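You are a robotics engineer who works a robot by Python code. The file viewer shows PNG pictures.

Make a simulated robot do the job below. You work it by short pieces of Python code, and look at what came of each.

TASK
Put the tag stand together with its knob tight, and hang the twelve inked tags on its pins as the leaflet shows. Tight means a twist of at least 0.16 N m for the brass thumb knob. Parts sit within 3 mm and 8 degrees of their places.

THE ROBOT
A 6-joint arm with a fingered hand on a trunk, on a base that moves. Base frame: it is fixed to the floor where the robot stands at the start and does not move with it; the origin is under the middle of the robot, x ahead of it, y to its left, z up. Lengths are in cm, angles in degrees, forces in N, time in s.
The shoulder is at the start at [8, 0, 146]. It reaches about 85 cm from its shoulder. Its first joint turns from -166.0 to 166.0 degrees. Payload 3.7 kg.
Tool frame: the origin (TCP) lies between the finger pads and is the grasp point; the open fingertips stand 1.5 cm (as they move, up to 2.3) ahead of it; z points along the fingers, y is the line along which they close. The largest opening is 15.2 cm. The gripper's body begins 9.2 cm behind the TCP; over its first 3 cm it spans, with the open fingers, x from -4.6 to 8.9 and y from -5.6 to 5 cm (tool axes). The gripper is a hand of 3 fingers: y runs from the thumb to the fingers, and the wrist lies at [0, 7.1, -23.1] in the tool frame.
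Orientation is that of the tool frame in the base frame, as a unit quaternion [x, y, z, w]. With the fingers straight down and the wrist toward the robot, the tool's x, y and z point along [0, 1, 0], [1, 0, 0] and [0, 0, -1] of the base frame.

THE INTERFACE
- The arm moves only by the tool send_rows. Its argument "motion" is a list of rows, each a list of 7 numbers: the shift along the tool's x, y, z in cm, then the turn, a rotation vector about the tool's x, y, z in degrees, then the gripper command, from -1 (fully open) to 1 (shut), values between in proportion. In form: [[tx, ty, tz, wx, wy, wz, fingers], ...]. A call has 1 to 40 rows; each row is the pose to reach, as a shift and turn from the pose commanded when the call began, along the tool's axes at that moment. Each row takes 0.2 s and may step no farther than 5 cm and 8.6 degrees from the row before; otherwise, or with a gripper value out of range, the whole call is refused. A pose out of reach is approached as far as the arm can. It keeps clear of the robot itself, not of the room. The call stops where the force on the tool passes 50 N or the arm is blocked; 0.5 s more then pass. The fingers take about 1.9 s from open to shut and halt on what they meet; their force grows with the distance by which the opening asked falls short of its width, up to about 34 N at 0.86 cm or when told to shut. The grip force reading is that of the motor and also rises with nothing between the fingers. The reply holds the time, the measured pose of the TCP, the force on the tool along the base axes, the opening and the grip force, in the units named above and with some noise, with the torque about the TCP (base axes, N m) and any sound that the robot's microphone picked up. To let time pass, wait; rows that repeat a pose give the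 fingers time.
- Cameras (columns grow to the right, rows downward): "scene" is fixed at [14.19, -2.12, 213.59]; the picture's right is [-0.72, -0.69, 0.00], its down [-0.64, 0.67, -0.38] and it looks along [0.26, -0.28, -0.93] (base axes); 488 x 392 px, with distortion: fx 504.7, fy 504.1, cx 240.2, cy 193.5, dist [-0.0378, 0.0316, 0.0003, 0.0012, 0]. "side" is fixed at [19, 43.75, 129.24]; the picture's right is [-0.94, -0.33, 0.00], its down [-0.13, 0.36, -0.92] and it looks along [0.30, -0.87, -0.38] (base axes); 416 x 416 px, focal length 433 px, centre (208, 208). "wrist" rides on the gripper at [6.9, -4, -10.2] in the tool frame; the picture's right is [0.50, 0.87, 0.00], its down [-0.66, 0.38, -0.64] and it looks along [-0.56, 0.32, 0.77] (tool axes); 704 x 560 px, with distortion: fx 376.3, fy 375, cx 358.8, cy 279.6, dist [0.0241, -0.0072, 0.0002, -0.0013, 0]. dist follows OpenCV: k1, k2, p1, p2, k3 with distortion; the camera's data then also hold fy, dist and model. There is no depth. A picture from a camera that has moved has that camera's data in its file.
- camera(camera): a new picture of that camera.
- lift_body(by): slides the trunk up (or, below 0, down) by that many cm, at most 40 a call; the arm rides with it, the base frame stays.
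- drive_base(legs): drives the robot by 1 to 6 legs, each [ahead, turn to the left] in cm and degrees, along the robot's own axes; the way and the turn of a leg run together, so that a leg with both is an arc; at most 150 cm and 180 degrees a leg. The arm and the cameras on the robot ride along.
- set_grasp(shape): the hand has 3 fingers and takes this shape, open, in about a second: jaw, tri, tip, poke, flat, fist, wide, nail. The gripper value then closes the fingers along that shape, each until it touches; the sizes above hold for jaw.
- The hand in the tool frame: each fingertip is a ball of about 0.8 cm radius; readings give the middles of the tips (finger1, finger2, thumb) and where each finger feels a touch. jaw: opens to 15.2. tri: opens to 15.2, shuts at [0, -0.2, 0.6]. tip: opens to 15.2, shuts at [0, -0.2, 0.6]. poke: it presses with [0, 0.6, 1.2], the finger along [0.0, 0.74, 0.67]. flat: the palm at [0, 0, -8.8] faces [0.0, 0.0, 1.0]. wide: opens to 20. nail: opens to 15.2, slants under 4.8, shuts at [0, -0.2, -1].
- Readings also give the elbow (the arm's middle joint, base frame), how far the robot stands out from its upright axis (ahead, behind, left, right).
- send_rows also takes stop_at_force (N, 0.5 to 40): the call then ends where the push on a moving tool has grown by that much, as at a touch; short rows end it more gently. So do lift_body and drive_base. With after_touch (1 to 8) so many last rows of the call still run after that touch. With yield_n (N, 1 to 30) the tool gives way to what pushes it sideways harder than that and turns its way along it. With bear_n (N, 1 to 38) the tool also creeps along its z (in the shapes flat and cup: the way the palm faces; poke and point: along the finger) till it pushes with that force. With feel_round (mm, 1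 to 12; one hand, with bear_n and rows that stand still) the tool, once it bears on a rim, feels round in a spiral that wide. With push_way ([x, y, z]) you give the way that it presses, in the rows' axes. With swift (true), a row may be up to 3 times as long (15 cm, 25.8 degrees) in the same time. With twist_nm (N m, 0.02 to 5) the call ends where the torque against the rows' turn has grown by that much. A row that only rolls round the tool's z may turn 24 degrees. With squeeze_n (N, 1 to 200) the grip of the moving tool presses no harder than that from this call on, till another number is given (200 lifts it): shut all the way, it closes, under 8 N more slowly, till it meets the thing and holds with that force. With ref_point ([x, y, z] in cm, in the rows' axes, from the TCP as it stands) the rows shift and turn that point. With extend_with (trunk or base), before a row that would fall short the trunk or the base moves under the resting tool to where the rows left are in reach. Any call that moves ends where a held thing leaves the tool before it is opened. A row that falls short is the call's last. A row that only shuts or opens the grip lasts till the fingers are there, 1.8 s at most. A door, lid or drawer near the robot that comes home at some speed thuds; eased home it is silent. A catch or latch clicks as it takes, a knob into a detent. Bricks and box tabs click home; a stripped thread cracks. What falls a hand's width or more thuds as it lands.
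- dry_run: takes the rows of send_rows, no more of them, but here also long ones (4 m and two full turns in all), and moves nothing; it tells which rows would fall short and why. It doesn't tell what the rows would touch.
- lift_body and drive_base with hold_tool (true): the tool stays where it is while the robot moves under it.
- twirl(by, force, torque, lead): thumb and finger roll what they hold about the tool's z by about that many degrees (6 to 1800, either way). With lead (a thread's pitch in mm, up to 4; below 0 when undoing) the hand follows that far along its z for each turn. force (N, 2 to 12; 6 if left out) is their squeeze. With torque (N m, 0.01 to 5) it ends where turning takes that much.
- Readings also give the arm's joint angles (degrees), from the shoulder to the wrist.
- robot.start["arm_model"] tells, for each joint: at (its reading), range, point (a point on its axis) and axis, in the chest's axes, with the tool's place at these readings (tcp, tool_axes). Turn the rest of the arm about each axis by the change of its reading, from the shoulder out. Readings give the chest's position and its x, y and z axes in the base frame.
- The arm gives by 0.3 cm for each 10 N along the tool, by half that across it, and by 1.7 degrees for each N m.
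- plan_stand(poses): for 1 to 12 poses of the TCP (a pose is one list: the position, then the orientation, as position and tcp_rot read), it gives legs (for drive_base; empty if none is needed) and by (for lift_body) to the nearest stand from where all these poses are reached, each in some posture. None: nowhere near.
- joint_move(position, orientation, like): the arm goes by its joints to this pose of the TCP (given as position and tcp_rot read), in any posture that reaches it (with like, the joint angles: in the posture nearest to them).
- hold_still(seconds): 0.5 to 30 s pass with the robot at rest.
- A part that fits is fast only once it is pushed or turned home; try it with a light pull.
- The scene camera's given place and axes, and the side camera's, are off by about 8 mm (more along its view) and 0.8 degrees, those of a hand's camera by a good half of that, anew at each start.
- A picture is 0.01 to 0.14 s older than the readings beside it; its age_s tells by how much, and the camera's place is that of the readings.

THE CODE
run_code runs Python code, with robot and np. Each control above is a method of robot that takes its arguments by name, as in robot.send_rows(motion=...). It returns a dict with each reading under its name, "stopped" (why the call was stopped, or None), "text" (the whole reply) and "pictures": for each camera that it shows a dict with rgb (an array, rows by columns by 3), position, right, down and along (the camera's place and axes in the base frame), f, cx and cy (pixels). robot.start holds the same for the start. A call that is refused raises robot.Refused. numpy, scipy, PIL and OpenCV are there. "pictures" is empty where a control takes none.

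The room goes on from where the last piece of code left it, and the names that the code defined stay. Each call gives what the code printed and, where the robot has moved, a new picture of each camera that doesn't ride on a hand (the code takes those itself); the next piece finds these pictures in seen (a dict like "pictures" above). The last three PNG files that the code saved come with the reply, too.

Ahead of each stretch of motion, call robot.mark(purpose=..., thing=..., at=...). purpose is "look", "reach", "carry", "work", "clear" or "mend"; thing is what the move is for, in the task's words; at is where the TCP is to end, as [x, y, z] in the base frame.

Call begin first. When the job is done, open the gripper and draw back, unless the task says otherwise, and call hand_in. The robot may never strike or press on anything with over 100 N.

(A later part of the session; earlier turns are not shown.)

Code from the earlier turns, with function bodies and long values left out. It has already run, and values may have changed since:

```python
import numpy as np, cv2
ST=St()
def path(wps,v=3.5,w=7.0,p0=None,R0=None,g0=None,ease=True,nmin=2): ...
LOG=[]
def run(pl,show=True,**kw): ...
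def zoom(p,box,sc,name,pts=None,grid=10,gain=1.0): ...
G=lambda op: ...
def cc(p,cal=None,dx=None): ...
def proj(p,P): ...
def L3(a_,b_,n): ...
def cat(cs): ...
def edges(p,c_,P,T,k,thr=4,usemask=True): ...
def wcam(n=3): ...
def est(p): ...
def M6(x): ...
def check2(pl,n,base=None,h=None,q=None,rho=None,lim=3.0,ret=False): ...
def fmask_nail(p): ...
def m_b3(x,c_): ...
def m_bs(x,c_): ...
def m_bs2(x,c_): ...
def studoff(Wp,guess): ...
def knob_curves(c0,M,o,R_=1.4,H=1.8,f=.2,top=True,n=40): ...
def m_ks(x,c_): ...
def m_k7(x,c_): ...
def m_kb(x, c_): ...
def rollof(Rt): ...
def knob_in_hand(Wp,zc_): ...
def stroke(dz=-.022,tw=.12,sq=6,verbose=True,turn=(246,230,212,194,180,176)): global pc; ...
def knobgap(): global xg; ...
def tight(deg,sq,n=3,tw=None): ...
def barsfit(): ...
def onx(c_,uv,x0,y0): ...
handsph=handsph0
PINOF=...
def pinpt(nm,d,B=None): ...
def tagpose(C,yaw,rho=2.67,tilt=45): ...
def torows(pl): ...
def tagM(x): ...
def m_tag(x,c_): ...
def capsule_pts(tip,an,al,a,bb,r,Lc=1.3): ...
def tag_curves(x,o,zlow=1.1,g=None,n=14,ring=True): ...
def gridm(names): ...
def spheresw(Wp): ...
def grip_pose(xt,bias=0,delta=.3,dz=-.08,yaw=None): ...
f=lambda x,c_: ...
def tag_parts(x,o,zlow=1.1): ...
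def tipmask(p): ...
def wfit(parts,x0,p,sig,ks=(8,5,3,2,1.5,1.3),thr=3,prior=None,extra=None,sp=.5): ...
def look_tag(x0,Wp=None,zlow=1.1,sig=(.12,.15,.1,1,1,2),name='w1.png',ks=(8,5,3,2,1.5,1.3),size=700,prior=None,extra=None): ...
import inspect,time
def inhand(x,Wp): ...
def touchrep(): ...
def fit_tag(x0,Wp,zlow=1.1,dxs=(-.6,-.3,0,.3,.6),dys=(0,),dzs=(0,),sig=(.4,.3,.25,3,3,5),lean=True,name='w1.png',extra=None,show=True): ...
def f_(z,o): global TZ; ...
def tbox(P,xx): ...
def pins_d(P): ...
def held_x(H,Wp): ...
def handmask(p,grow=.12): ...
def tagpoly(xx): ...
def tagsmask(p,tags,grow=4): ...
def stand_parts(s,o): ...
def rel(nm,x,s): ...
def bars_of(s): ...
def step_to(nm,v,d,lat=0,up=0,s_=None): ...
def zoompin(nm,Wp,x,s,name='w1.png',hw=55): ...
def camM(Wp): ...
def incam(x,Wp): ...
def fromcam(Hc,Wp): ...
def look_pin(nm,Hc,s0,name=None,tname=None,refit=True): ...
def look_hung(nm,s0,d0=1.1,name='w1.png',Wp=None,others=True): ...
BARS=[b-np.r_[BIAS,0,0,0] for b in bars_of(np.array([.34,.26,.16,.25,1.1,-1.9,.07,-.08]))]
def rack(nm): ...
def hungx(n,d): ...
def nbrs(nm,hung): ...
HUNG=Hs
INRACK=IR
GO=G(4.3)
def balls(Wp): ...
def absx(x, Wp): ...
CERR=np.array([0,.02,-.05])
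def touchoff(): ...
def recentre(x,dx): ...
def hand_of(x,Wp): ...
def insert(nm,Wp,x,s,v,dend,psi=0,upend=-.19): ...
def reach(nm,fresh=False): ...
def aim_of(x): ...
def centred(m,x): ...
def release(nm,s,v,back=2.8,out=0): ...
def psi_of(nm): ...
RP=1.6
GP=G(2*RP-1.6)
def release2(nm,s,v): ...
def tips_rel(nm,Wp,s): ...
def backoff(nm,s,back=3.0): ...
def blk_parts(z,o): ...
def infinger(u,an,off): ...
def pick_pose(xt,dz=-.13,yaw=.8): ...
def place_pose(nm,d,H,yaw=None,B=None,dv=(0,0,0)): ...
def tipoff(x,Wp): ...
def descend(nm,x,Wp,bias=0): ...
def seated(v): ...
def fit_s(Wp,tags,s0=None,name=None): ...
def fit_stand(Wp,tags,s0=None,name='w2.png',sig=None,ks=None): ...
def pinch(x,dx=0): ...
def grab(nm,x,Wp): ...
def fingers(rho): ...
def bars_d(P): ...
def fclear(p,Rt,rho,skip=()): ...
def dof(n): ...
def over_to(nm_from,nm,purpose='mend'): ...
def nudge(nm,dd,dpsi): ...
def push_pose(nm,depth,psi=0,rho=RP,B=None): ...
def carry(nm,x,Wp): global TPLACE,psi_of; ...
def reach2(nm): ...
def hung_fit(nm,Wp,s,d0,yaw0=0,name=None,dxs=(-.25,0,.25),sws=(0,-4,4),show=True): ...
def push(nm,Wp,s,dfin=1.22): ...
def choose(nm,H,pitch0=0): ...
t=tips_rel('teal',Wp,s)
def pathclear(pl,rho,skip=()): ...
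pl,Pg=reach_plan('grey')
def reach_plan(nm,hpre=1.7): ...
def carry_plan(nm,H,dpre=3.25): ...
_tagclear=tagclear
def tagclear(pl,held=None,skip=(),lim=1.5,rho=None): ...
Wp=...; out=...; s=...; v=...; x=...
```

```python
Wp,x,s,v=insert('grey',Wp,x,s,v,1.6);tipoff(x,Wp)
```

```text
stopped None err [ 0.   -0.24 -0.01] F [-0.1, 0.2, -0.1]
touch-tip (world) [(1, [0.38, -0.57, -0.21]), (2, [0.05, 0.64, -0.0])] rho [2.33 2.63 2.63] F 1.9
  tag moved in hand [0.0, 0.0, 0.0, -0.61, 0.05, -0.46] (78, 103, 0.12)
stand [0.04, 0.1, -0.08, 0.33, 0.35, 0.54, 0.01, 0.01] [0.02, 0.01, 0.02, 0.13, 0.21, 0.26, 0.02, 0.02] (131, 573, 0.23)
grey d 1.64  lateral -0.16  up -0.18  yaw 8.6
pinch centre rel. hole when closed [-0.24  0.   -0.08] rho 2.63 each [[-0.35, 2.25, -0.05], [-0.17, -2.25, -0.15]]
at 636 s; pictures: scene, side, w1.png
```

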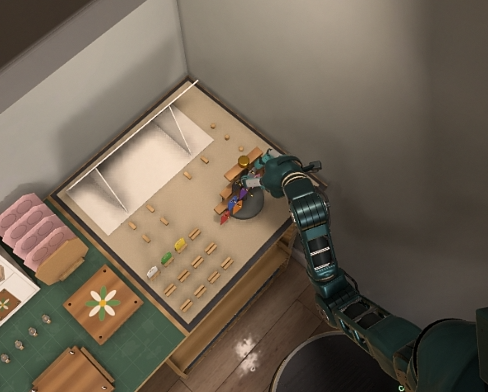

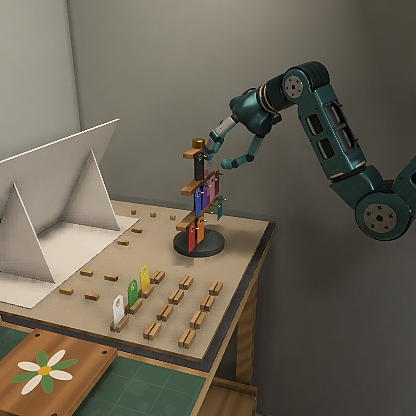

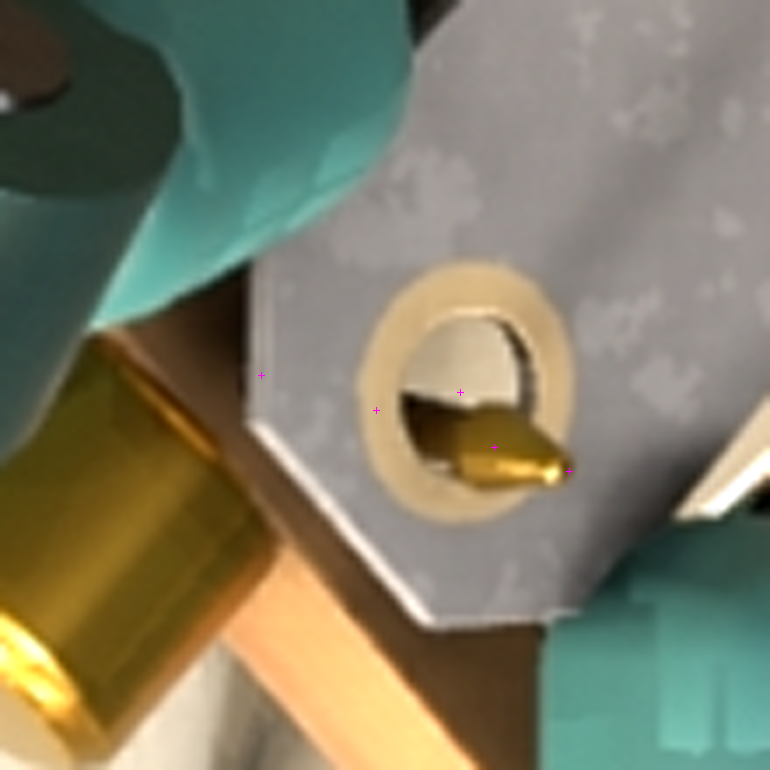

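```python
def release2(nm,s,v,op=4.35):
    B=BARS[PINOF[nm][0]];ax=M6(B)@[1,0,0];g=G(op);dn=-(v[2]+.24);p0=ST.cp.copy();pl=[];psi=np.degrees(np.arctan2(ST.cR[1,2],ST.cR[0,2]))-B[3]
    if dn<-.13: p0=p0+[0,0,dn];pl=[(p0,ST.cR,ST.g)]
    pl+=[(p0,ST.cR,G(3.95)),(p0-ax*.02,ST.cR,g),(p0-ax*.06,ST.cR,g),(p0-ax*.18,ST.cR,g),(p0-ax*.6,ST.cR,g)]
    for dep,a,rho in((2.8,.7,2.93),(3.25,.35,2.6),(3.35,.1,2.0),(3.35,0,RP)):
        P,Rt=push_pose(nm,dep,psi*a,rho);pl.append((P-CERR,Rt,G(2*rho-1.6)))
    robot.mark(purpose='clear',thing=nm+' tag',at=pl[-1][0].round(1).tolist())
    r=run(pl,show=False);print('  stopped',r['stopped'],r.get('touch'),'err',(ST.p-ST.cp).round(2),np.hypot(*np.array(r['fingertips'])[:,:2].T).round(2))
    Wp=wcam(3);s=fit_stand(Wp,list(HUNG.values())+[hungx(nm,1.6)],name=None);tips_rel(nm,Wp,s)
    zoom(Wp,(180,110,470,370),3,'w1.png',grid=0);return Wp,s
Wp,s=release2('grey',s,v);x,v=hung_fit('grey',Wp,s,1.6,9,name='w0.png')
```

```text
Traceback (most recent call last):
  File "code266", line 11, in <module>
    Wp,s=release2('grey',s,v);x,v=hung_fit('grey',Wp,s,1.6,9,name='w0.png')
         ~~~~~~~~^^^^^^^^^^^^
  File "code266", line 8, in release2
    r=run(pl,show=False);print('  stopped',r['stopped'],r.get('touch'),'err',(ST.p-ST.cp).round(2),np.hypot(*np.array(r['fingertips'])[:,:2].T).round(2))
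  File "code10", line 57, in run
    r=upd(robot.send_rows(motion=rows,**kw));ST.g=pl[-1][2]
          ~~~~~~~~~~~~~~~^^^^^^^^^^^^^^^^^^
Refused: row 6 steps farther than a row can; nothing moved
at 636 s; pictures: scene, side
```

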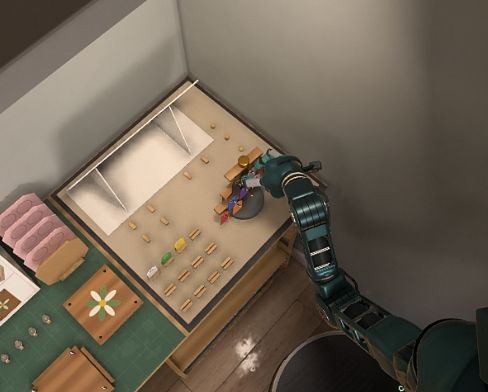

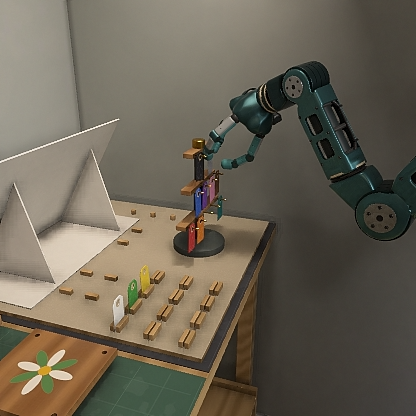

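```python
def push_pose(nm,depth,psi=0,rho=RP,B=None):
    B=BARS[PINOF[nm][0]] if B is None else B;tilt=np.degrees(np.arccos(-ST.cR[2,2]))
    return tagpose(pinpt(nm,depth,B)+[0,0,-.36],B[3]+psi-1.5,rho=rho,tilt=tilt)
print(fclear(*push_pose('grey',2.1),1.65))
Wp,s=release2('grey',s,v);x,v=hung_fit('grey',Wp,s,1.6,9,name='w0.png')
```

```text
{'pins': 0.41, 'black': 0.35}
  stopped None None err [ 0.06 -0.   -0.05] [1.82 1.8  1.85]
stand [-0.12, -0.12, -0.04, 0.27, 0.23, 0.64, -0.01, 0.06] [0.03, 0.01, 0.03, 0.14, 0.24, 0.26, 0.02, 0.02] (141, 573, 0.28)
  tips rel. pin root (depth, lateral, up) [[3.26, 1.71, -0.17], [3.29, -1.43, -0.34]]
grey d 1.52 lateral -0.05 up -0.30 | yaw 8.5 swing 0.7 pitch -0.3 (50, 103, 0.08)
at 639 s; pictures: scene, side, w1.png, w0.png
```

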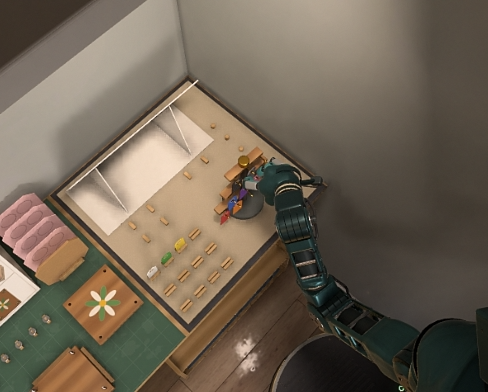

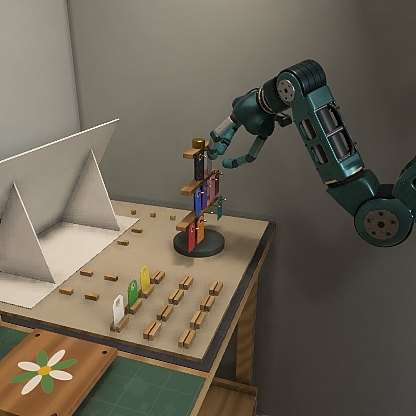

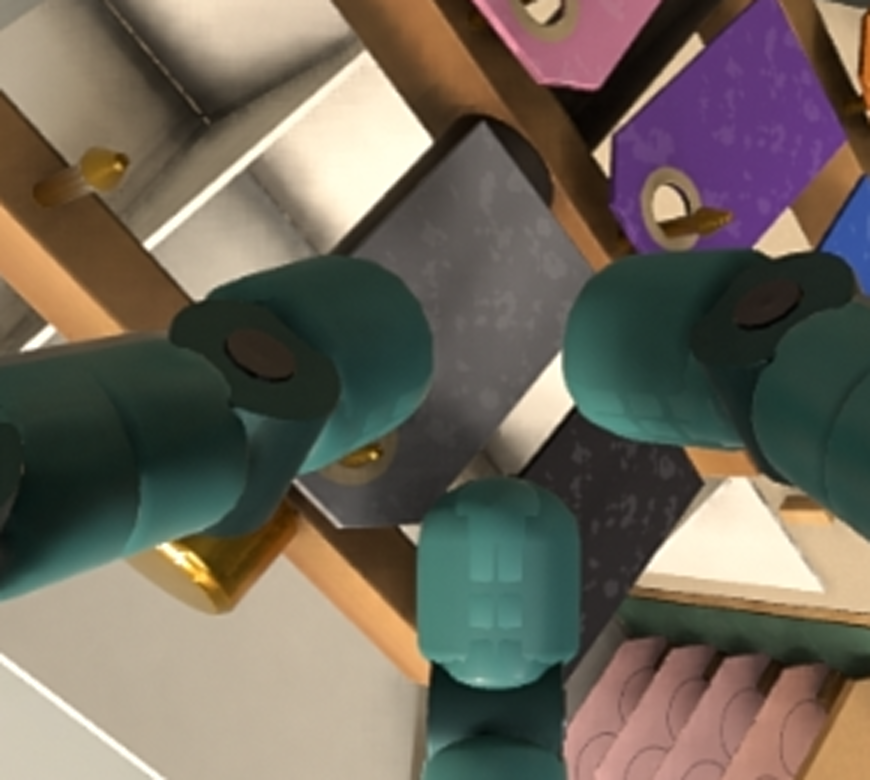

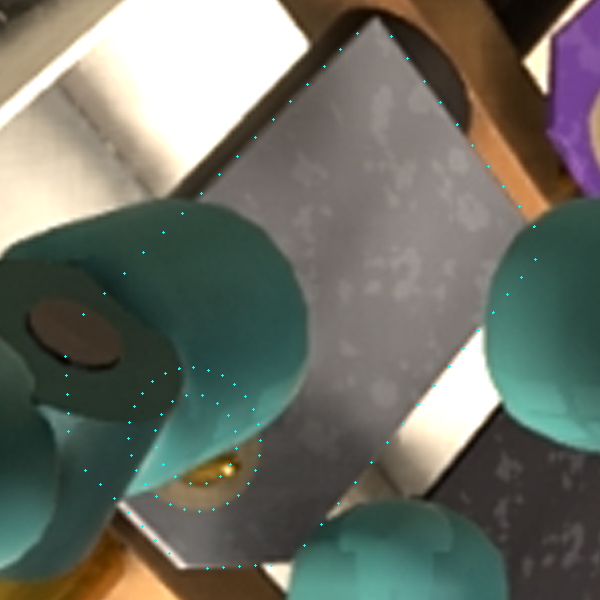

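```python
Wp,x,s,v=push('grey',Wp,s,dfin=1.22)
t=tips_rel('grey',Wp,s)
if t[:,0].mean()<2.28: Wp,x,s,v=backoff('grey',s)
```

```text
tips rel. pin root (depth, lateral, up) [[3.26, 1.71, -0.17], [3.29, -1.43, -0.34]]
  stopped None None err [-0.09  0.14 -0.07] [1.59 1.61 1.74]
stand [-0.24, -0.03, 0.02, 0.19, 0.14, 0.71, 0.0, 0.06] [0.03, 0.01, 0.02, 0.13, 0.23, 0.25, 0.02, 0.02] (129, 573, 0.24)
  tips rel. pin root (depth, lateral, up) [[2.07, 1.4, -0.62], [2.12, -1.51, -0.5]]
grey d 1.11 lateral -0.12 up -0.32 | yaw -0.1 swing 1.9 pitch -4.7 (49, 103, 0.1)
  tips rel. pin root (depth, lateral, up) [[2.07, 1.4, -0.62], [2.12, -1.51, -0.5]]
stand [-0.01, -0.07, -0.11, 0.24, 0.32, 0.36, 0.02, 0.01] [0.03, 0.01, 0.02, 0.17, 0.22, 0.37, 0.02, 0.02] (161, 573, 0.27)
grey d 1.10 lateral -0.13 up -0.27 | yaw -0.3 swing 3.2 pitch -0.1 (76, 103, 0.11)
black d 1.15 lateral -0.07 up -0.25 | yaw 0.2 swing 1.8 pitch -0.1 (43, 103, 0.03)
at 642 s; pictures: scene, side, w2.png, w0.png, w1.png
```

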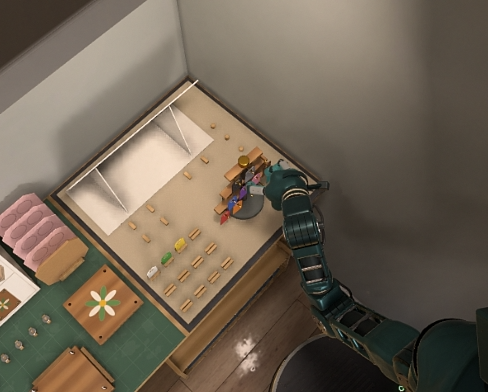

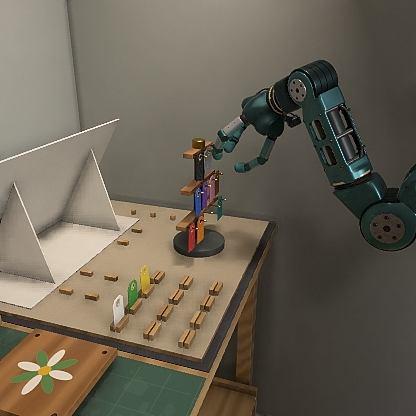

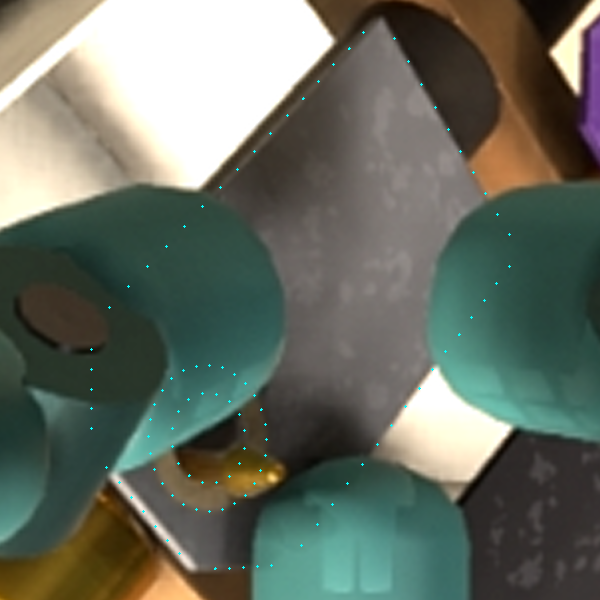

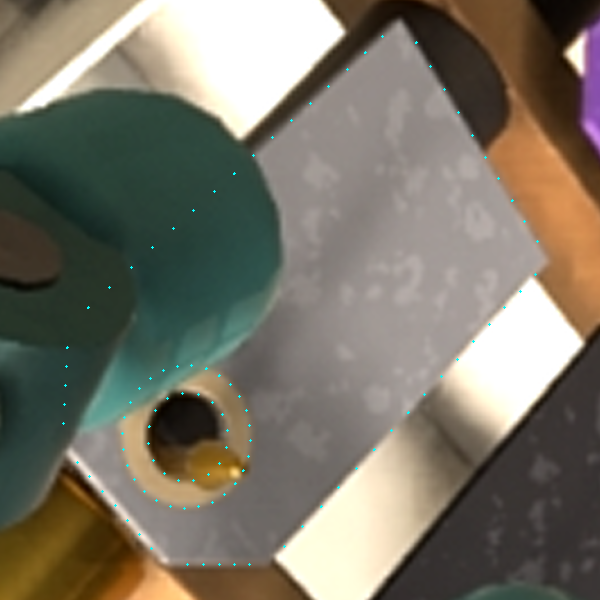

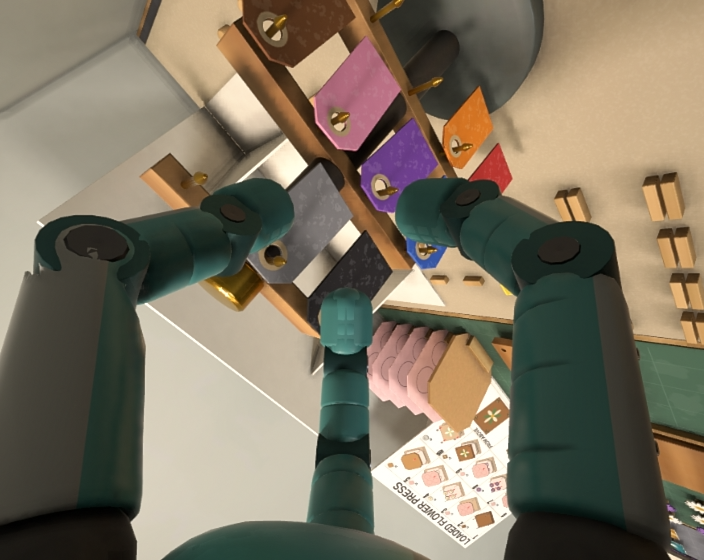

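```python
out=reach2('white')
if out:
  Wp,x=out
  if np.abs((x-rack('white'))[:3]).max()<.5 and fit_tag.q[0]>60:
    Wp,x,m,ok=grab('white',x,Wp)
    if ok:
        out=carry('white',x,Wp)
        if out: Wp,x,s,v=out
```

```text
17 rows; qmin [ -37.   14.    0.   72.  -60.  -90. -128.] qmax [  3.  32.   0. 129. -32. -76. -77.] end [-37.  31.   0.  72. -60. -76. -77.] 
   {'tags': (-2.8, 30, 16)}
{'hand-rwhite': (0.26, 32, 16), 'hand-rgreen': (0.34, 32, 16)}
  stand clearances {'pins': (1.44, 16, 0)}
  stopped None err [ 0.05  0.09 -0.02]
tag [53.12, -8.97, 85.94, 1.21, 0.33, -1.09] [0.08, 0.05, 0.05, 0.68, 0.52, 0.81] (86, 93, 0.11)
pinch centre rel. hole when closed [0.01 0.06 1.34] rho 2.97 each [[0.16, 2.66, 1.42], [0.1, -2.54, 1.42]]
tag [53.17, -8.94, 85.91, 0.84, 0.24, -0.13] [0.07, 0.04, 0.04, 0.37, 0.32, 0.35] (85, 93, 0.15)
  vs rack [-0.   -0.01  0.01  0.04  0.24 -0.13]
1 rows; qmin [-37.  31.   0.  69. -61. -74. -74.] qmax [-37.  31.   0.  69. -61. -74. -74.] end [-37.  31.   0.  69. -61. -74. -74.] 
   {'table': (1.3, 30, 0), 'tags': (-3.0, 29, 0)}
{}
  stopped None err [0.15 0.02 0.09] F [0.1, -0.8, 0.4] None
tag [53.39, -8.82, 85.87, 0.98, 0.21, 0.22] [0.08, 0.05, 0.04, 0.76, 0.66, 0.96] (84, 93, 0.15)
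tag [53.38, -8.82, 85.87, 0.87, 0.36, -0.05] [0.07, 0.04, 0.03, 0.37, 0.37, 0.36] (81, 93, 0.16)
pinch centre rel. hole when closed [-0.08  0.02 -0.22] rho 2.97 each [[0.05, 2.62, -0.13], [0.03, -2.58, -0.13]]
touch-tip (world) [(1, [-0.01, -0.79, -0.04]), (2, [-0.0, 0.68, 0.01])] rho [2.21 2.62 2.55] F 1.8
tag [53.4, -8.78, 85.81, 1.67, -0.03, 0.1] [0.09, 0.06, 0.04, 0.95, 0.68, 1.07] (71, 93, 0.17)
pinch centre rel. hole when closed [-0.12 -0.06 -0.07] rho 2.59 each [[-0.15, 2.19, -0.02], [-0.17, -2.3, -0.18]]
  grip ok True
  choose (38, 13, {'pins': 0.37, 'grey': 0.23})
24 rows; qmin [ -37.   17.    0.   70.  -61.  -89. -143.] qmax [ 20.  32.   0. 133.  -3. -75. -75.] end [  19.   28.    0.  120.   -4.  -82. -142.] 
   {'tags': (-2.9, 29, 0), 'bars': (0.4, 39, 23)}
{'hand-rgreen': (0.48, 32, 0), 'tag-pins': (0.54, 17, 21)}
  stand clearances {}
  stopped None err [ 0.06 -0.11 -0.16]
touch-tip (world) [(1, [0.11, -0.49, 0.01]), (2, [-0.12, 0.74, -0.02])] rho [2.21 2.57 2.61] F 2.5
tag [46.02, -45.56, 104.1, 8.21, 0.3, -1.29] [0.07, 0.06, 0.04, 0.72, 0.56, 0.55] (71, 103, 0.12)
  moved in hand [-0.06 -0.05  0.02 -0.61  0.44 -0.57]
stand [-0.01, -0.02, -0.05, 0.31, 0.47, 0.14, 0.02, 0.04] [0.03, 0.02, 0.03, 0.13, 0.18, 0.35, 0.02, 0.02] (152, 573, 0.31)
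white d 3.40  lateral -0.19  up -0.06  yaw 13.0
at 654 s; pictures: scene, side, w2.png, w1.png
```

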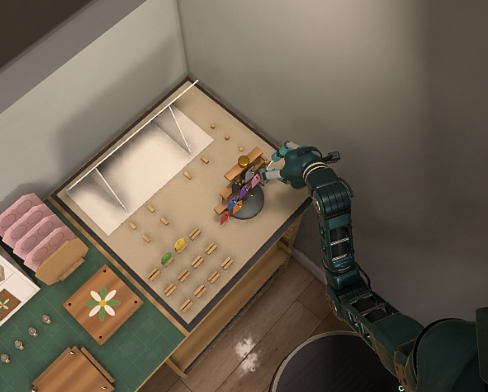

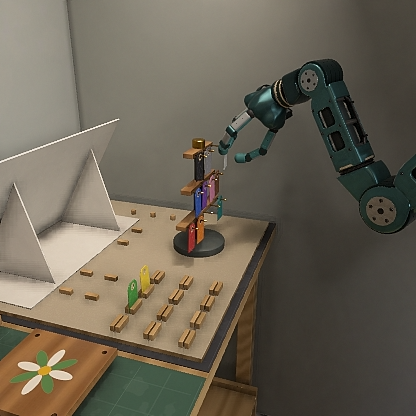

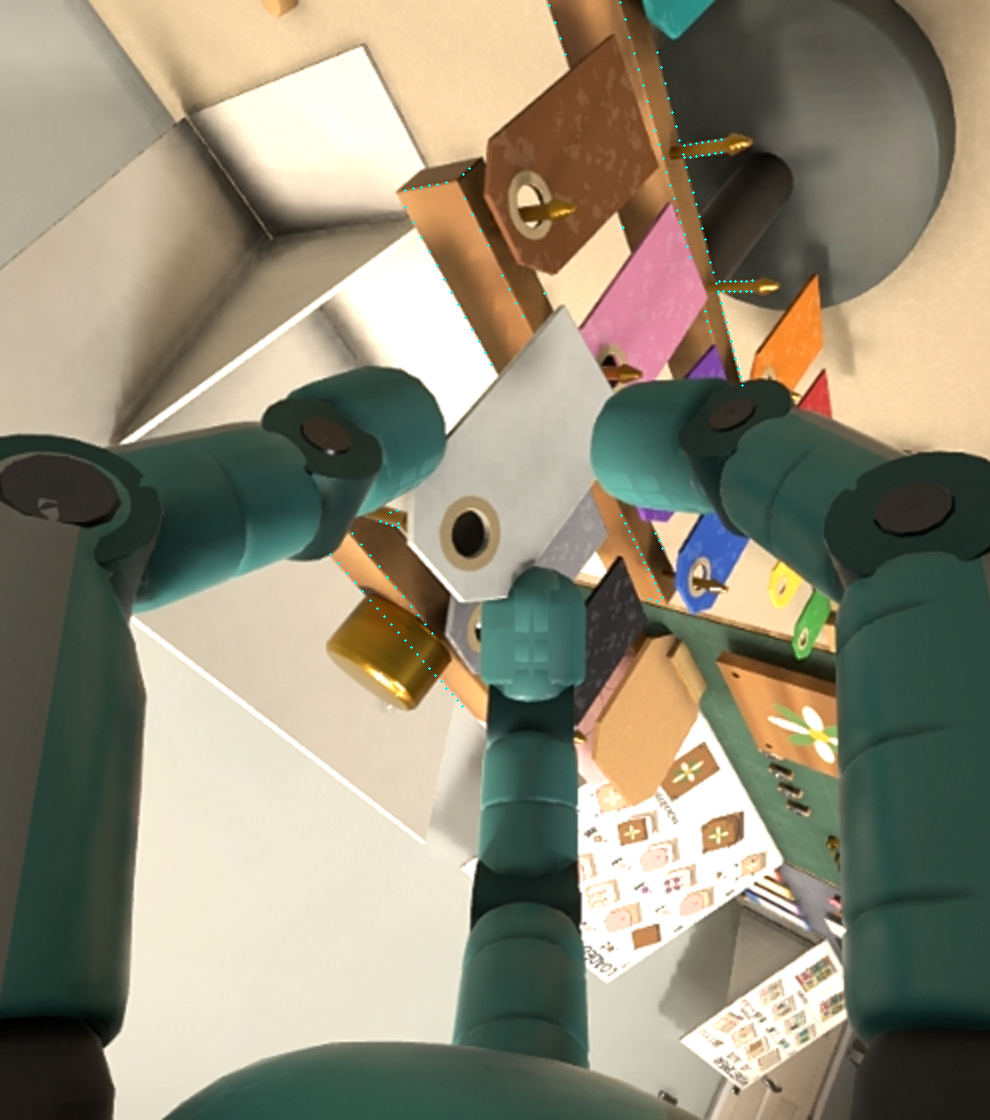

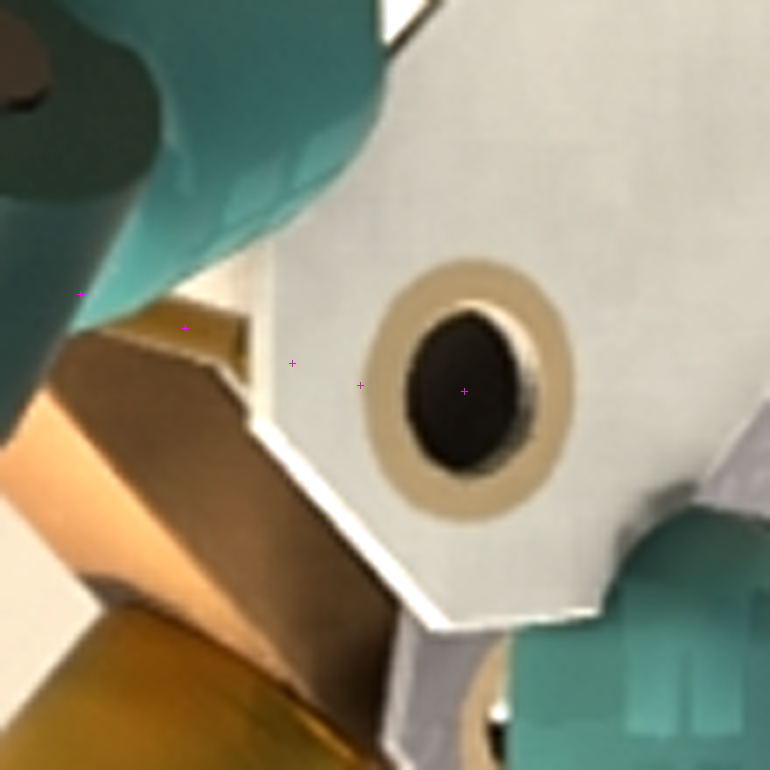

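```python
xx,vv=hung_fit('brown',Wp,s,.78,2)
Wp,x,s,v=insert('white',Wp,x,s,v,1.6)
if seated(v):
    zoompin('white',Wp,x,s,'w2.png');Wp,s=release2('white',s,v);x,v=hung_fit('white',Wp,s,1.6,12,name='w0.png')
```

```text
brown d 1.00 lateral -0.07 up -0.25 | yaw 2.9 swing 1.3 pitch -0.3 (92, 103, 0.11)
  stopped None err [0.08 0.09 0.06] F [0.2, 0.0, 0.7]
touch-tip (world) [(1, [0.15, -0.53, 0.08]), (2, [-0.1, 0.64, -0.02])] rho [2.21 2.57 2.61] F 2.0
  tag moved in hand [0.0, 0.0, -0.0, 0.26, 0.0, -0.0] (71, 103, 0.11)
stand [-0.08, 0.09, 0.09, 0.17, 0.21, 0.12, 0.04, 0.03] [0.03, 0.02, 0.03, 0.12, 0.2, 0.38, 0.02, 0.02] (131, 573, 0.24)
white d 1.49  lateral 0.10  up -0.13  yaw 13.3
  stopped None None err [-0.14  0.08 -0.06] [1.73 1.76 1.63]
stand [-0.16, -0.03, 0.07, 0.29, 0.08, 0.03, -0.01, 0.02] [0.03, 0.01, 0.02, 0.13, 0.26, 0.39, 0.02, 0.02] (127, 573, 0.23)
  tips rel. pin root (depth, lateral, up) [[3.38, 1.49, -0.39], [3.47, -1.44, -0.45]]
white d 1.37 lateral 0.10 up -0.32 | yaw 14.0 swing -4.4 pitch 0.8 (45, 103, 0.12)
at 659 s; pictures: scene, side, w2.png, w1.png, w0.png
```

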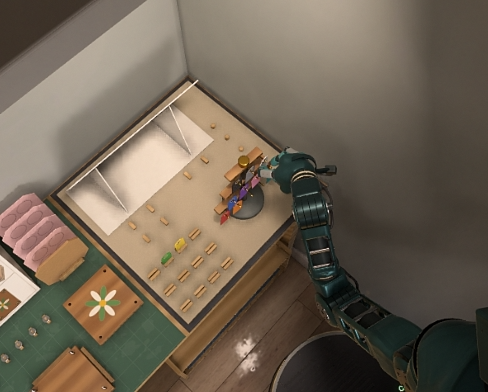

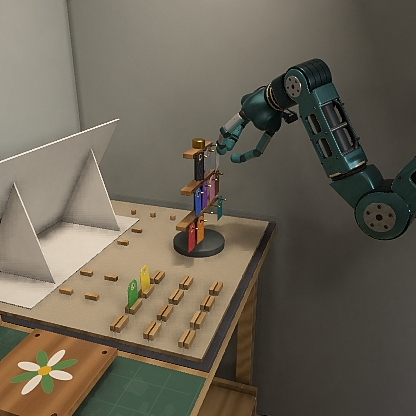

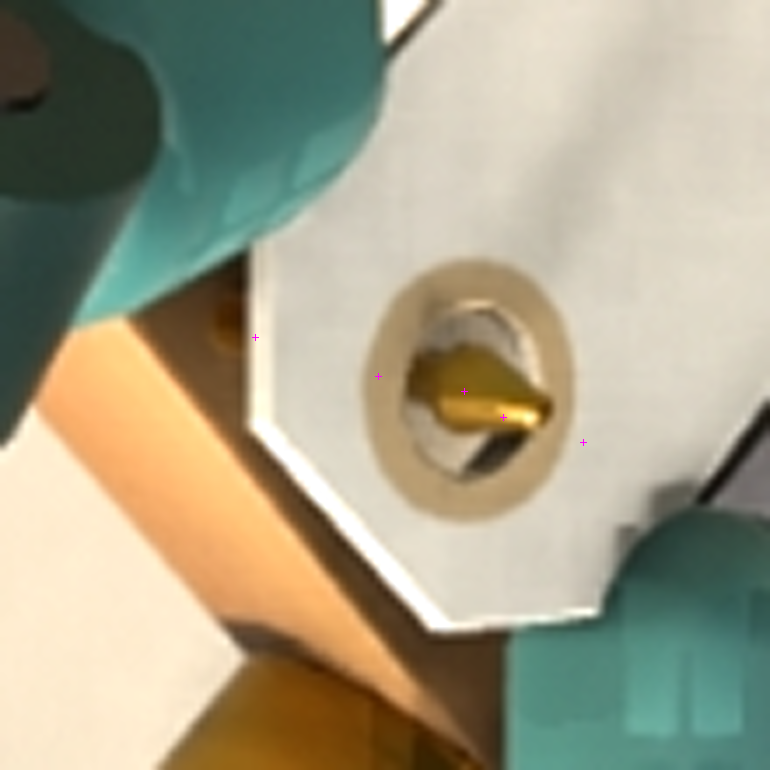

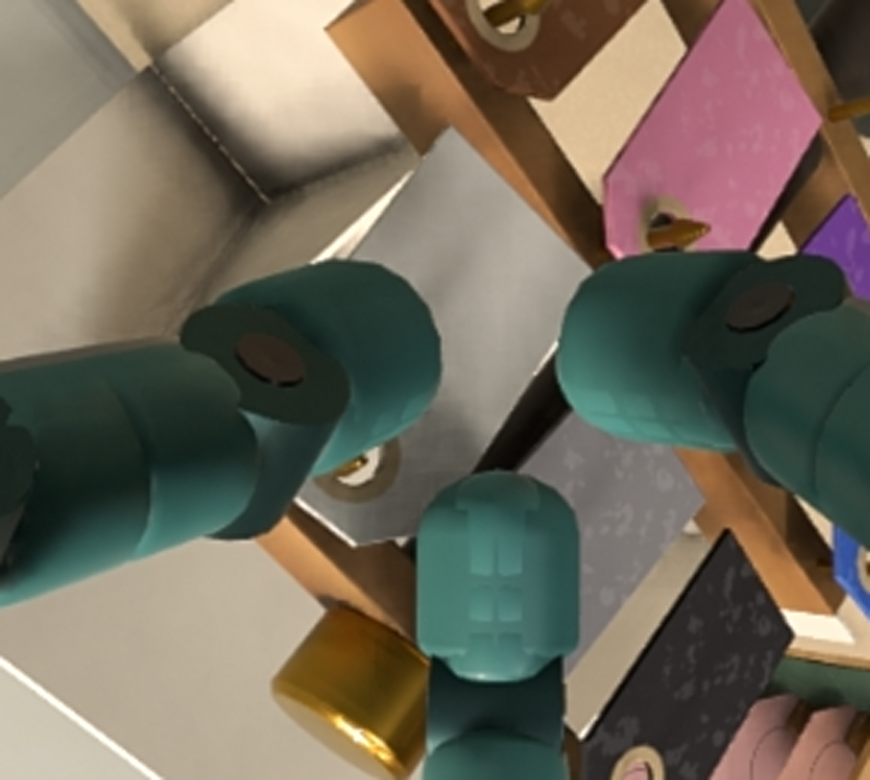

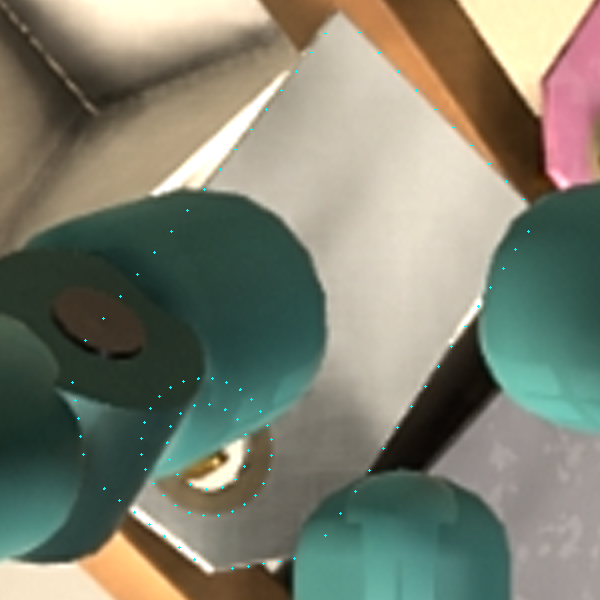

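```python
s=fit_stand(Wp,list(HUNG.values())+[x],name='w2.png');zoompin('white',Wp,x,s,'w0.png',hw=45)
print(((balls(Wp)[1:]-x[:3])@M6(BARS[2])).round(2))
```

```text
stand [-0.16, -0.03, 0.07, 0.29, 0.07, 0.03, -0.01, 0.02] [0.03, 0.01, 0.02, 0.13, 0.26, 0.39, 0.02, 0.02] (129, 573, 0.24)
[[-2.01  1.39 -0.07]
 [-2.09 -1.54 -0.13]]
at 659 s; pictures: w2.png, w0.png
```

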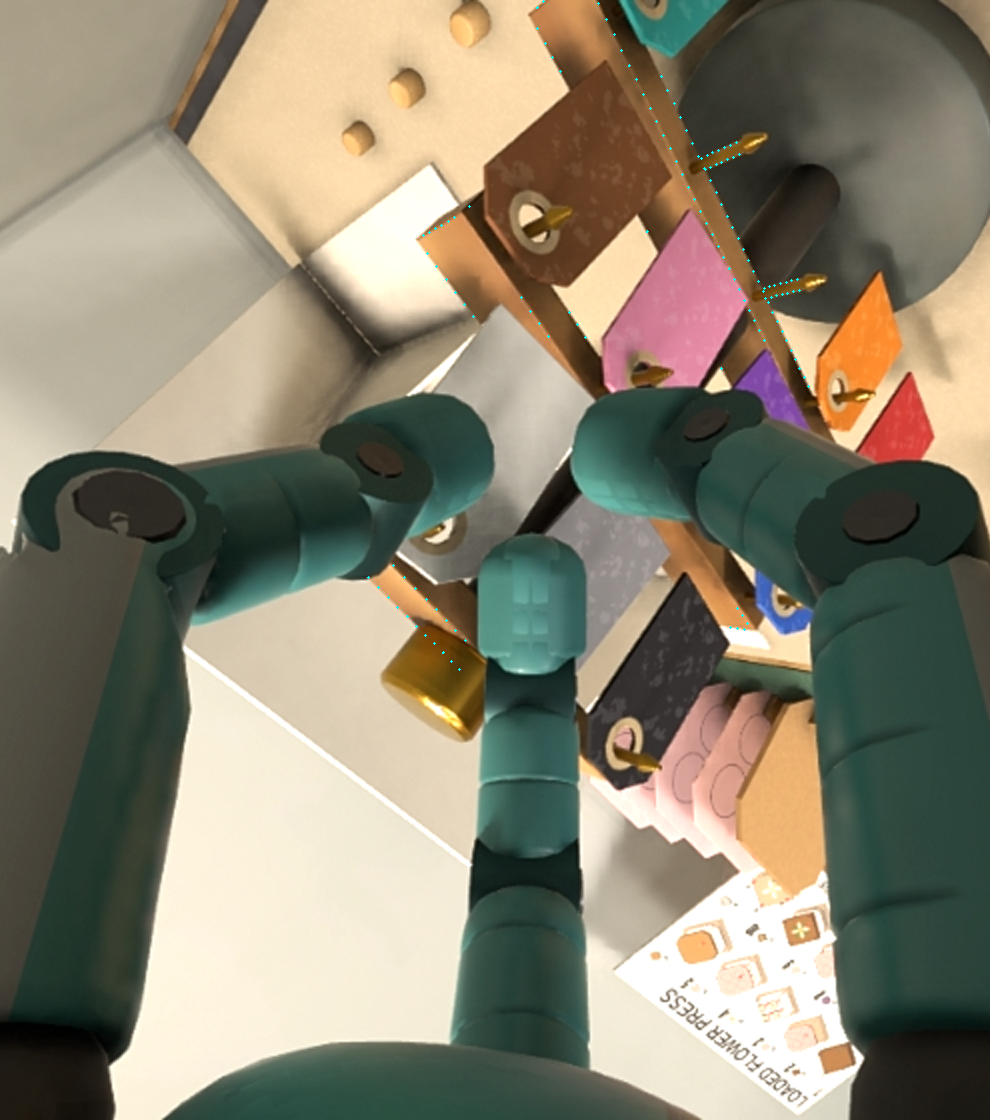

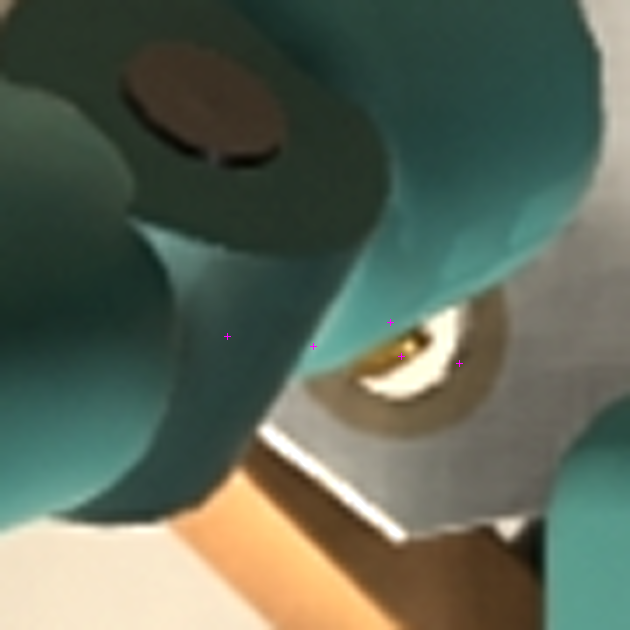

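```python
idx=[i for i,p in enumerate(LOG) if p['tp'][1]<-30 and 42<p['tp'][0]<49 and p['tp'][2]>86 and i>len(LOG)-110]
print(len(LOG),[(i,LOG[i]['tp'].round(1).tolist()) for i in idx])
```

```text
175 [(99, [44.3, -43.6, 96.2]), (100, [45.5, -43.5, 96.5]), (101, [47.0, -43.6, 96.6]), (102, [47.4, -43.3, 96.2]), (103, [44.6, -43.5, 96.3]), (109, [45.5, -36.8, 89.3]), (110, [47.6, -36.8, 89.0]), (111, [44.8, -36.6, 88.8]), (115, [45.5, -36.3, 103.6]), (116, [47.7, -36.6, 103.4]), (117, [44.7, -36.6, 103.2]), (121, [45.2, -48.4, 96.3]), (122, [46.7, -48.1, 96.4]), (123, [45.5, -47.9, 96.6]), (124, [46.8, -47.9, 96.5]), (125, [43.8, -47.9, 96.4]), (129, [45.6, -32.2, 89.1]), (130, [46.9, -31.9, 89.0]), (131, [46.0, -32.3, 89.3]), (132, [46.9, -32.4, 89.3]), (133, [44.0, -32.3, 89.3]), (137, [45.3, -38.8, 96.2]), (138, [47.0, -38.8, 96.2]), (139, [45.7, -39.2, 96.5]), (140, [46.9, -39.0, 96.4]), (141, [45.6, -43.4, 96.4]), (142, [46.6, -43.6, 96.5]), (143, [46.8, -43.5, 96.4]), (144, [43.8, -43.6, 96.5]), (148, [45.4, -34.4, 96.5]), (149, [46.9, -34.2, 96.4]), (150, [45.7, -34.6, 96.5]), (151, [46.7, -34.6, 96.5]), (152, [43.7, -34.8, 96.6]), (156, [45.0, -49.8, 89.3]), (157, [46.5, -49.8, 89.4]), (158, [45.2, -49.9, 89.4]), (159, [46.4, -49.9, 89.1]), (160, [43.5, -49.8, 89.2]), (164, [45.2, -41.0, 103.7]), (165, [46.5, -41.6, 103.4]), (166, [45.5, -40.9, 103.8]), (167, [46.6, -41.0, 103.8]), (168, [43.7, -40.9, 103.9]), (172, [44.7, -45.8, 103.7]), (173, [46.5, -45.6, 103.7]), (174, [45.0, -45.2, 103.8])]
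at 659 s; pictures: none, as the robot has not moved
```

```python
SINCE={'pink':103,'orange':111,'black':117,'brown':123,'red':131,'purple':139,'blue':150,'teal':158,'grey':166,'white':174}
HELD=[99,100,101,102,109,110,115,116,121,122,129,130,137,138,148,149,156,157,164,165,172,173]
Hgen=incam(fit_tag([46.02,-45.56,104.1,8.21,.3,-1.29],LOG[172],zlow=0,dxs=(0,),lean=False,name=None),LOG[172])
def head_curves(b,n,o):
    cs=[];M=M6(b);a=M@[-1,0,0]
    for y in (np.arange(n)-(n-1)/2)*4.4:
        r0=b[:3]+M@[-1.1,y,-.5];vv=r0+a*2.2-o;vv/=np.linalg.norm(vv);sn=np.sqrt(1-(vv@a)**2)
        e1=np.cross(a,vv)/sn;e2=np.cross(a,e1);k=.36;c=np.clip(-k*(vv@a)/(vv@e2),-1,1) if abs(vv@e2)>1e-3 else 1
        for sg in(-1,1):
            e=c*e2+sg*np.sqrt(1-c*c)*e1;cs.append((L3(r0+a*2.05+e*.222,r0+a*2.42+e*.089,4),abs(c)<.8))
    return cs
def joint_parts(Bs,o):
    global BARS
    old=BARS;BARS=Bs;P,T,w=stand_parts(np.zeros(8),o);BARS=old
    hc=[c for k,b in enumerate(Bs) for c in head_curves(b,5-k,o)];P2,T2=cat([c for c,_ in hc]);w2=np.repeat([1.*g for _,g in hc],4)
    return np.vstack([P,P2]),np.vstack([T,T2]),np.r_[w,w2],len(P)
def jfit(pics,masks,B0,ks=(6,4,3,2,1.5)):
    n=len(pics);z=np.zeros(12+3*n);cs=[cc(p) for p in pics]
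    Bof=lambda z:[np.r_[B0[k][:3]+z[4*k:4*k+3],B0[k][3]+z[4*k+3],0,0] for k in range(3)]
    for k in ks:
        obs=[]
        for j,(p,c_) in enumerate(zip(pics,cs)):
            t=z[12+3*j:15+3*j];P,T,w,n0=joint_parts(Bof(z),c_['position']-t);u,nn,ok=edges(p,c_,P+t,T,k,3,False)
            ii=(np.clip(u[:,1].astype(int),0,559),np.clip(u[:,0].astype(int),0,703));m=masks[j][0][ii];m[:n0]|=masks[j][1][ii][:n0]
            ok&=~m&(w>0)&((P-c_['position'])@np.array(c_['along'])>3);obs.append((u[ok],nn[ok],ok,w[ok]))
        def rj(z,j):
            t=z[12+3*j:15+3*j];P=joint_parts(Bof(z),cs[j]['position']-t)[0]+t;u,nn,ok,w=obs[j];return ((proj(cs[j],P[ok])-u)*nn).sum(1)*w/max(.5,k/5)
        for it in range(2):
            A=np.zeros((len(z),len(z)));b=np.zeros(len(z))
            for j in range(n):
                e=rj(z,j);cols=list(range(12))+[12+3*j+i for i in range(3)];J=np.zeros((len(e),15))
                for a,c in enumerate(cols):
                    zz=z.copy();zz[c]+=.01;J[:,a]=(rj(zz,j)-e)/.01
                W=.25/(1+e**2);A[np.ix_(cols,cols)]+=J.T@(J*W[:,None]);b[cols]+=J.T@(e*W)
            sg=np.r_[[.5,.5,.5,3]*3,[.07]*(3*n)];A+=np.diag(1/sg**2);b+=z/sg**2;z=z-np.linalg.solve(A,b)
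    sd=np.sqrt(np.diag(np.linalg.inv(A)));return Bof(z),z,sd
use=[99,100,103,109,111,115,116,117,121,123,125,129,133,137,141,144,148,152,156,160,164,165,166,168,172,173,174]
pics=[LOG[i] for i in use];masks=[]
for i in use:
    p=LOG[i];m=handmask(p)
    if i in HELD: m=m|tagsmask(p,[fromcam(Hgen,p)],12)
    masks.append((m,tagsmask(p,[hungx(n,1.1) for n,t in SINCE.items() if t<=i],10)))
t0=time.time();Bn,z,sd=jfit(pics,masks,BARS);print(time.time()-t0)
print(np.round(Bn,2)[:,:4]);print(z[:12].round(2),sd[:12].round(2));print({i:z[12+3*j:15+3*j].round(2).tolist() for j,i in enumerate(use)})
```

```text
tag [46.03, -45.55, 104.1, 8.13, 0.38, -1.24] [0.09, 0.08, 0.05, 0.78, 0.6, 0.68] (70, 103, 0.12)
45.68378663063049
[[ 50.81 -41.36  90.24  -2.26]
 [ 50.83 -41.37  97.44  -0.76]
 [ 50.84 -41.34 104.66  -3.81]]
[-0.05 -0.01 -0.03 -0.01 -0.07 -0.04 -0.02 -0.06 -0.06  0.   -0.02  1.09] [0.02 0.01 0.01 0.04 0.02 0.01 0.01 0.06 0.02 0.01 0.01 0.13]
{99: [-0.02, -0.05, -0.01], 100: [0.08, 0.06, 0.02], 103: [0.07, 0.01, 0.01], 109: [0.04, 0.07, -0.04], 111: [-0.0, 0.01, -0.02], 115: [-0.07, -0.04, 0.11], 116: [0.0, 0.11, 0.06], 117: [0.13, -0.02, -0.03], 121: [0.02, -0.05, -0.05], 123: [0.05, 0.04, -0.03], 125: [-0.02, -0.07, -0.03], 129: [0.0, 0.07, 0.01], 133: [-0.02, 0.07, -0.03], 137: [-0.01, 0.02, 0.07], 141: [-0.1, -0.1, -0.08], 144: [-0.06, 0.07, -0.01], 148: [-0.1, 0.05, 0.01], 152: [-0.05, 0.04, -0.02], 156: [-0.03, -0.05, -0.04], 160: [-0.04, -0.05, 0.03], 164: [0.03, -0.15, -0.01], 165: [0.03, 0.06, 0.03], 166: [-0.05, -0.11, -0.02], 168: [0.04, -0.07, -0.05], 172: [0.06, -0.02, 0.01], 173: [0.08, 0.11, 0.05], 174: [-0.06, -0.03, 0.07]}
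at 659 s; pictures: none, as the robot has not moved
```

```python
BARS=[np.array(b) for b in Bn];S0=np.zeros(8)
s=fit_stand(Wp,list(HUNG.values())+[x],name=None)
c_=cc(Wp);Pt=pinpt('white',2.52,bars_of(s)[2]);u=proj(c_,Pt[None])[0]
m_=proj(c_,x[None,:3])[0].astype(int);uo=np.array([m_[0]-55,m_[1]-45])+(np.array([424,342])+.5)/7-.5;print(u,uo)
dist=(Pt-c_['position'])@np.array(c_['along']);sh=((uo-u)[0]*np.array(c_['right'])+(uo-u)[1]*np.array(c_['down']))*dist/376;print(sh.round(2))
s2=s.copy();s2[:3]+=sh;tips_rel('white',Wp,s);tips_rel('white',Wp,s2);hung_fit('white',Wp,s2,1.5,12);
```

```text
stand [-0.11, -0.01, 0.1, 0.24, 0.15, 0.03, 0.01, 0.0] [0.03, 0.01, 0.02, 0.13, 0.26, 0.39, 0.02, 0.02] (129, 573, 0.21)
[304.59673445 265.27396284] [301.14285714 263.42857143]
[ 0.09 -0.12  0.02]
  tips rel. pin root (depth, lateral, up) [[3.42, 1.55, -0.38], [3.55, -1.37, -0.44]]
  tips rel. pin root (depth, lateral, up) [[3.51, 1.67, -0.4], [3.65, -1.25, -0.46]]
white d 1.69 lateral 0.15 up -0.27 | yaw 13.1 swing -4.4 pitch -0.3 (50, 103, 0.13)
at 659 s; pictures: none, as the robot has not moved
```

```python
def push(nm,Wp,s,dfin=1.22,lat0=0):
    B=BARS[PINOF[nm][0]];M=M6(B);t=tips_rel(nm,Wp,s).mean(0);rho=np.hypot(*Wp['tips'][1:,:2].T).mean()
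    err=est(Wp)[0]-ST.cp;cur=np.array([-t[0],t[1],t[2]])-np.array([.354,0,.354])*(rho-RP-.03)
    d=np.array([-(dfin+.88),0,-.33])-cur+M.T@(.7*(err-CERR));p0=ST.cp.copy()
    robot.mark(purpose='work',thing=nm+' tag',at=(p0+M@d).round(1).tolist())
    r=run([(p0+M@(d*[a,b,b]+[0,lat0*c,0]),ST.cR,GP) for a,b,c in((.1,.8,.8),(.28,1,1),(.46,1,1),(.62,1,.8),(.77,1,.5),(.9,1,.2),(1,1,0))],show=False)
    print('  stopped',r['stopped'],r.get('touch'),'err',(ST.p-ST.cp).round(2),np.hypot(*np.array(r['fingertips'])[:,:2].T).round(2))
    Wp=wcam(3);s=fit_stand(Wp,list(HUNG.values())+[hungx(nm,1.)],name=None);tips_rel(nm,Wp,s)
    x,v=hung_fit(nm,Wp,s,1.,0);zoompin(nm,Wp,x,s,'w2.png',hw=45);return Wp,x,s,v
Wp,x,s,v=push('white',Wp,s2,dfin=1.22,lat0=.15)
t=tips_rel('white',Wp,s)
if t[:,0].mean()<2.2: Wp,x,s,v=backoff('white',s);zoompin('white',Wp,x,s,'w2.png',hw=45)
```

```text
tips rel. pin root (depth, lateral, up) [[3.51, 1.67, -0.4], [3.65, -1.25, -0.46]]
  stopped None None err [-0.01 -0.   -0.11] [1.59 1.59 1.63]
stand [-0.18, -0.05, -0.12, 0.17, -0.01, 0.12, 0.01, -0.01] [0.03, 0.01, 0.03, 0.1, 0.26, 0.39, 0.02, 0.02] (124, 573, 0.18)
  tips rel. pin root (depth, lateral, up) [[2.08, 1.26, -0.34], [2.17, -1.52, -0.34]]
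white d 1.18 lateral 0.10 up -0.26 | yaw -7.1 swing -2.4 pitch -1.4 (33, 103, 0.09)
  tips rel. pin root (depth, lateral, up) [[2.08, 1.26, -0.34], [2.17, -1.52, -0.34]]
stand [-0.02, 0.01, -0.07, 0.31, 0.28, 0.1, 0.02, 0.01] [0.03, 0.01, 0.02, 0.14, 0.25, 0.39, 0.02, 0.02] (149, 573, 0.27)
white d 1.04 lateral 0.16 up -0.32 | yaw -4.6 swing -4.8 pitch -0.9 (91, 103, 0.11)
grey d 1.09 lateral -0.21 up -0.27 | yaw 4.7 swing 5.2 pitch 0.1 (42, 103, 0.12)
at 662 s; pictures: scene, side, w0.png, w1.png, w2.png
```

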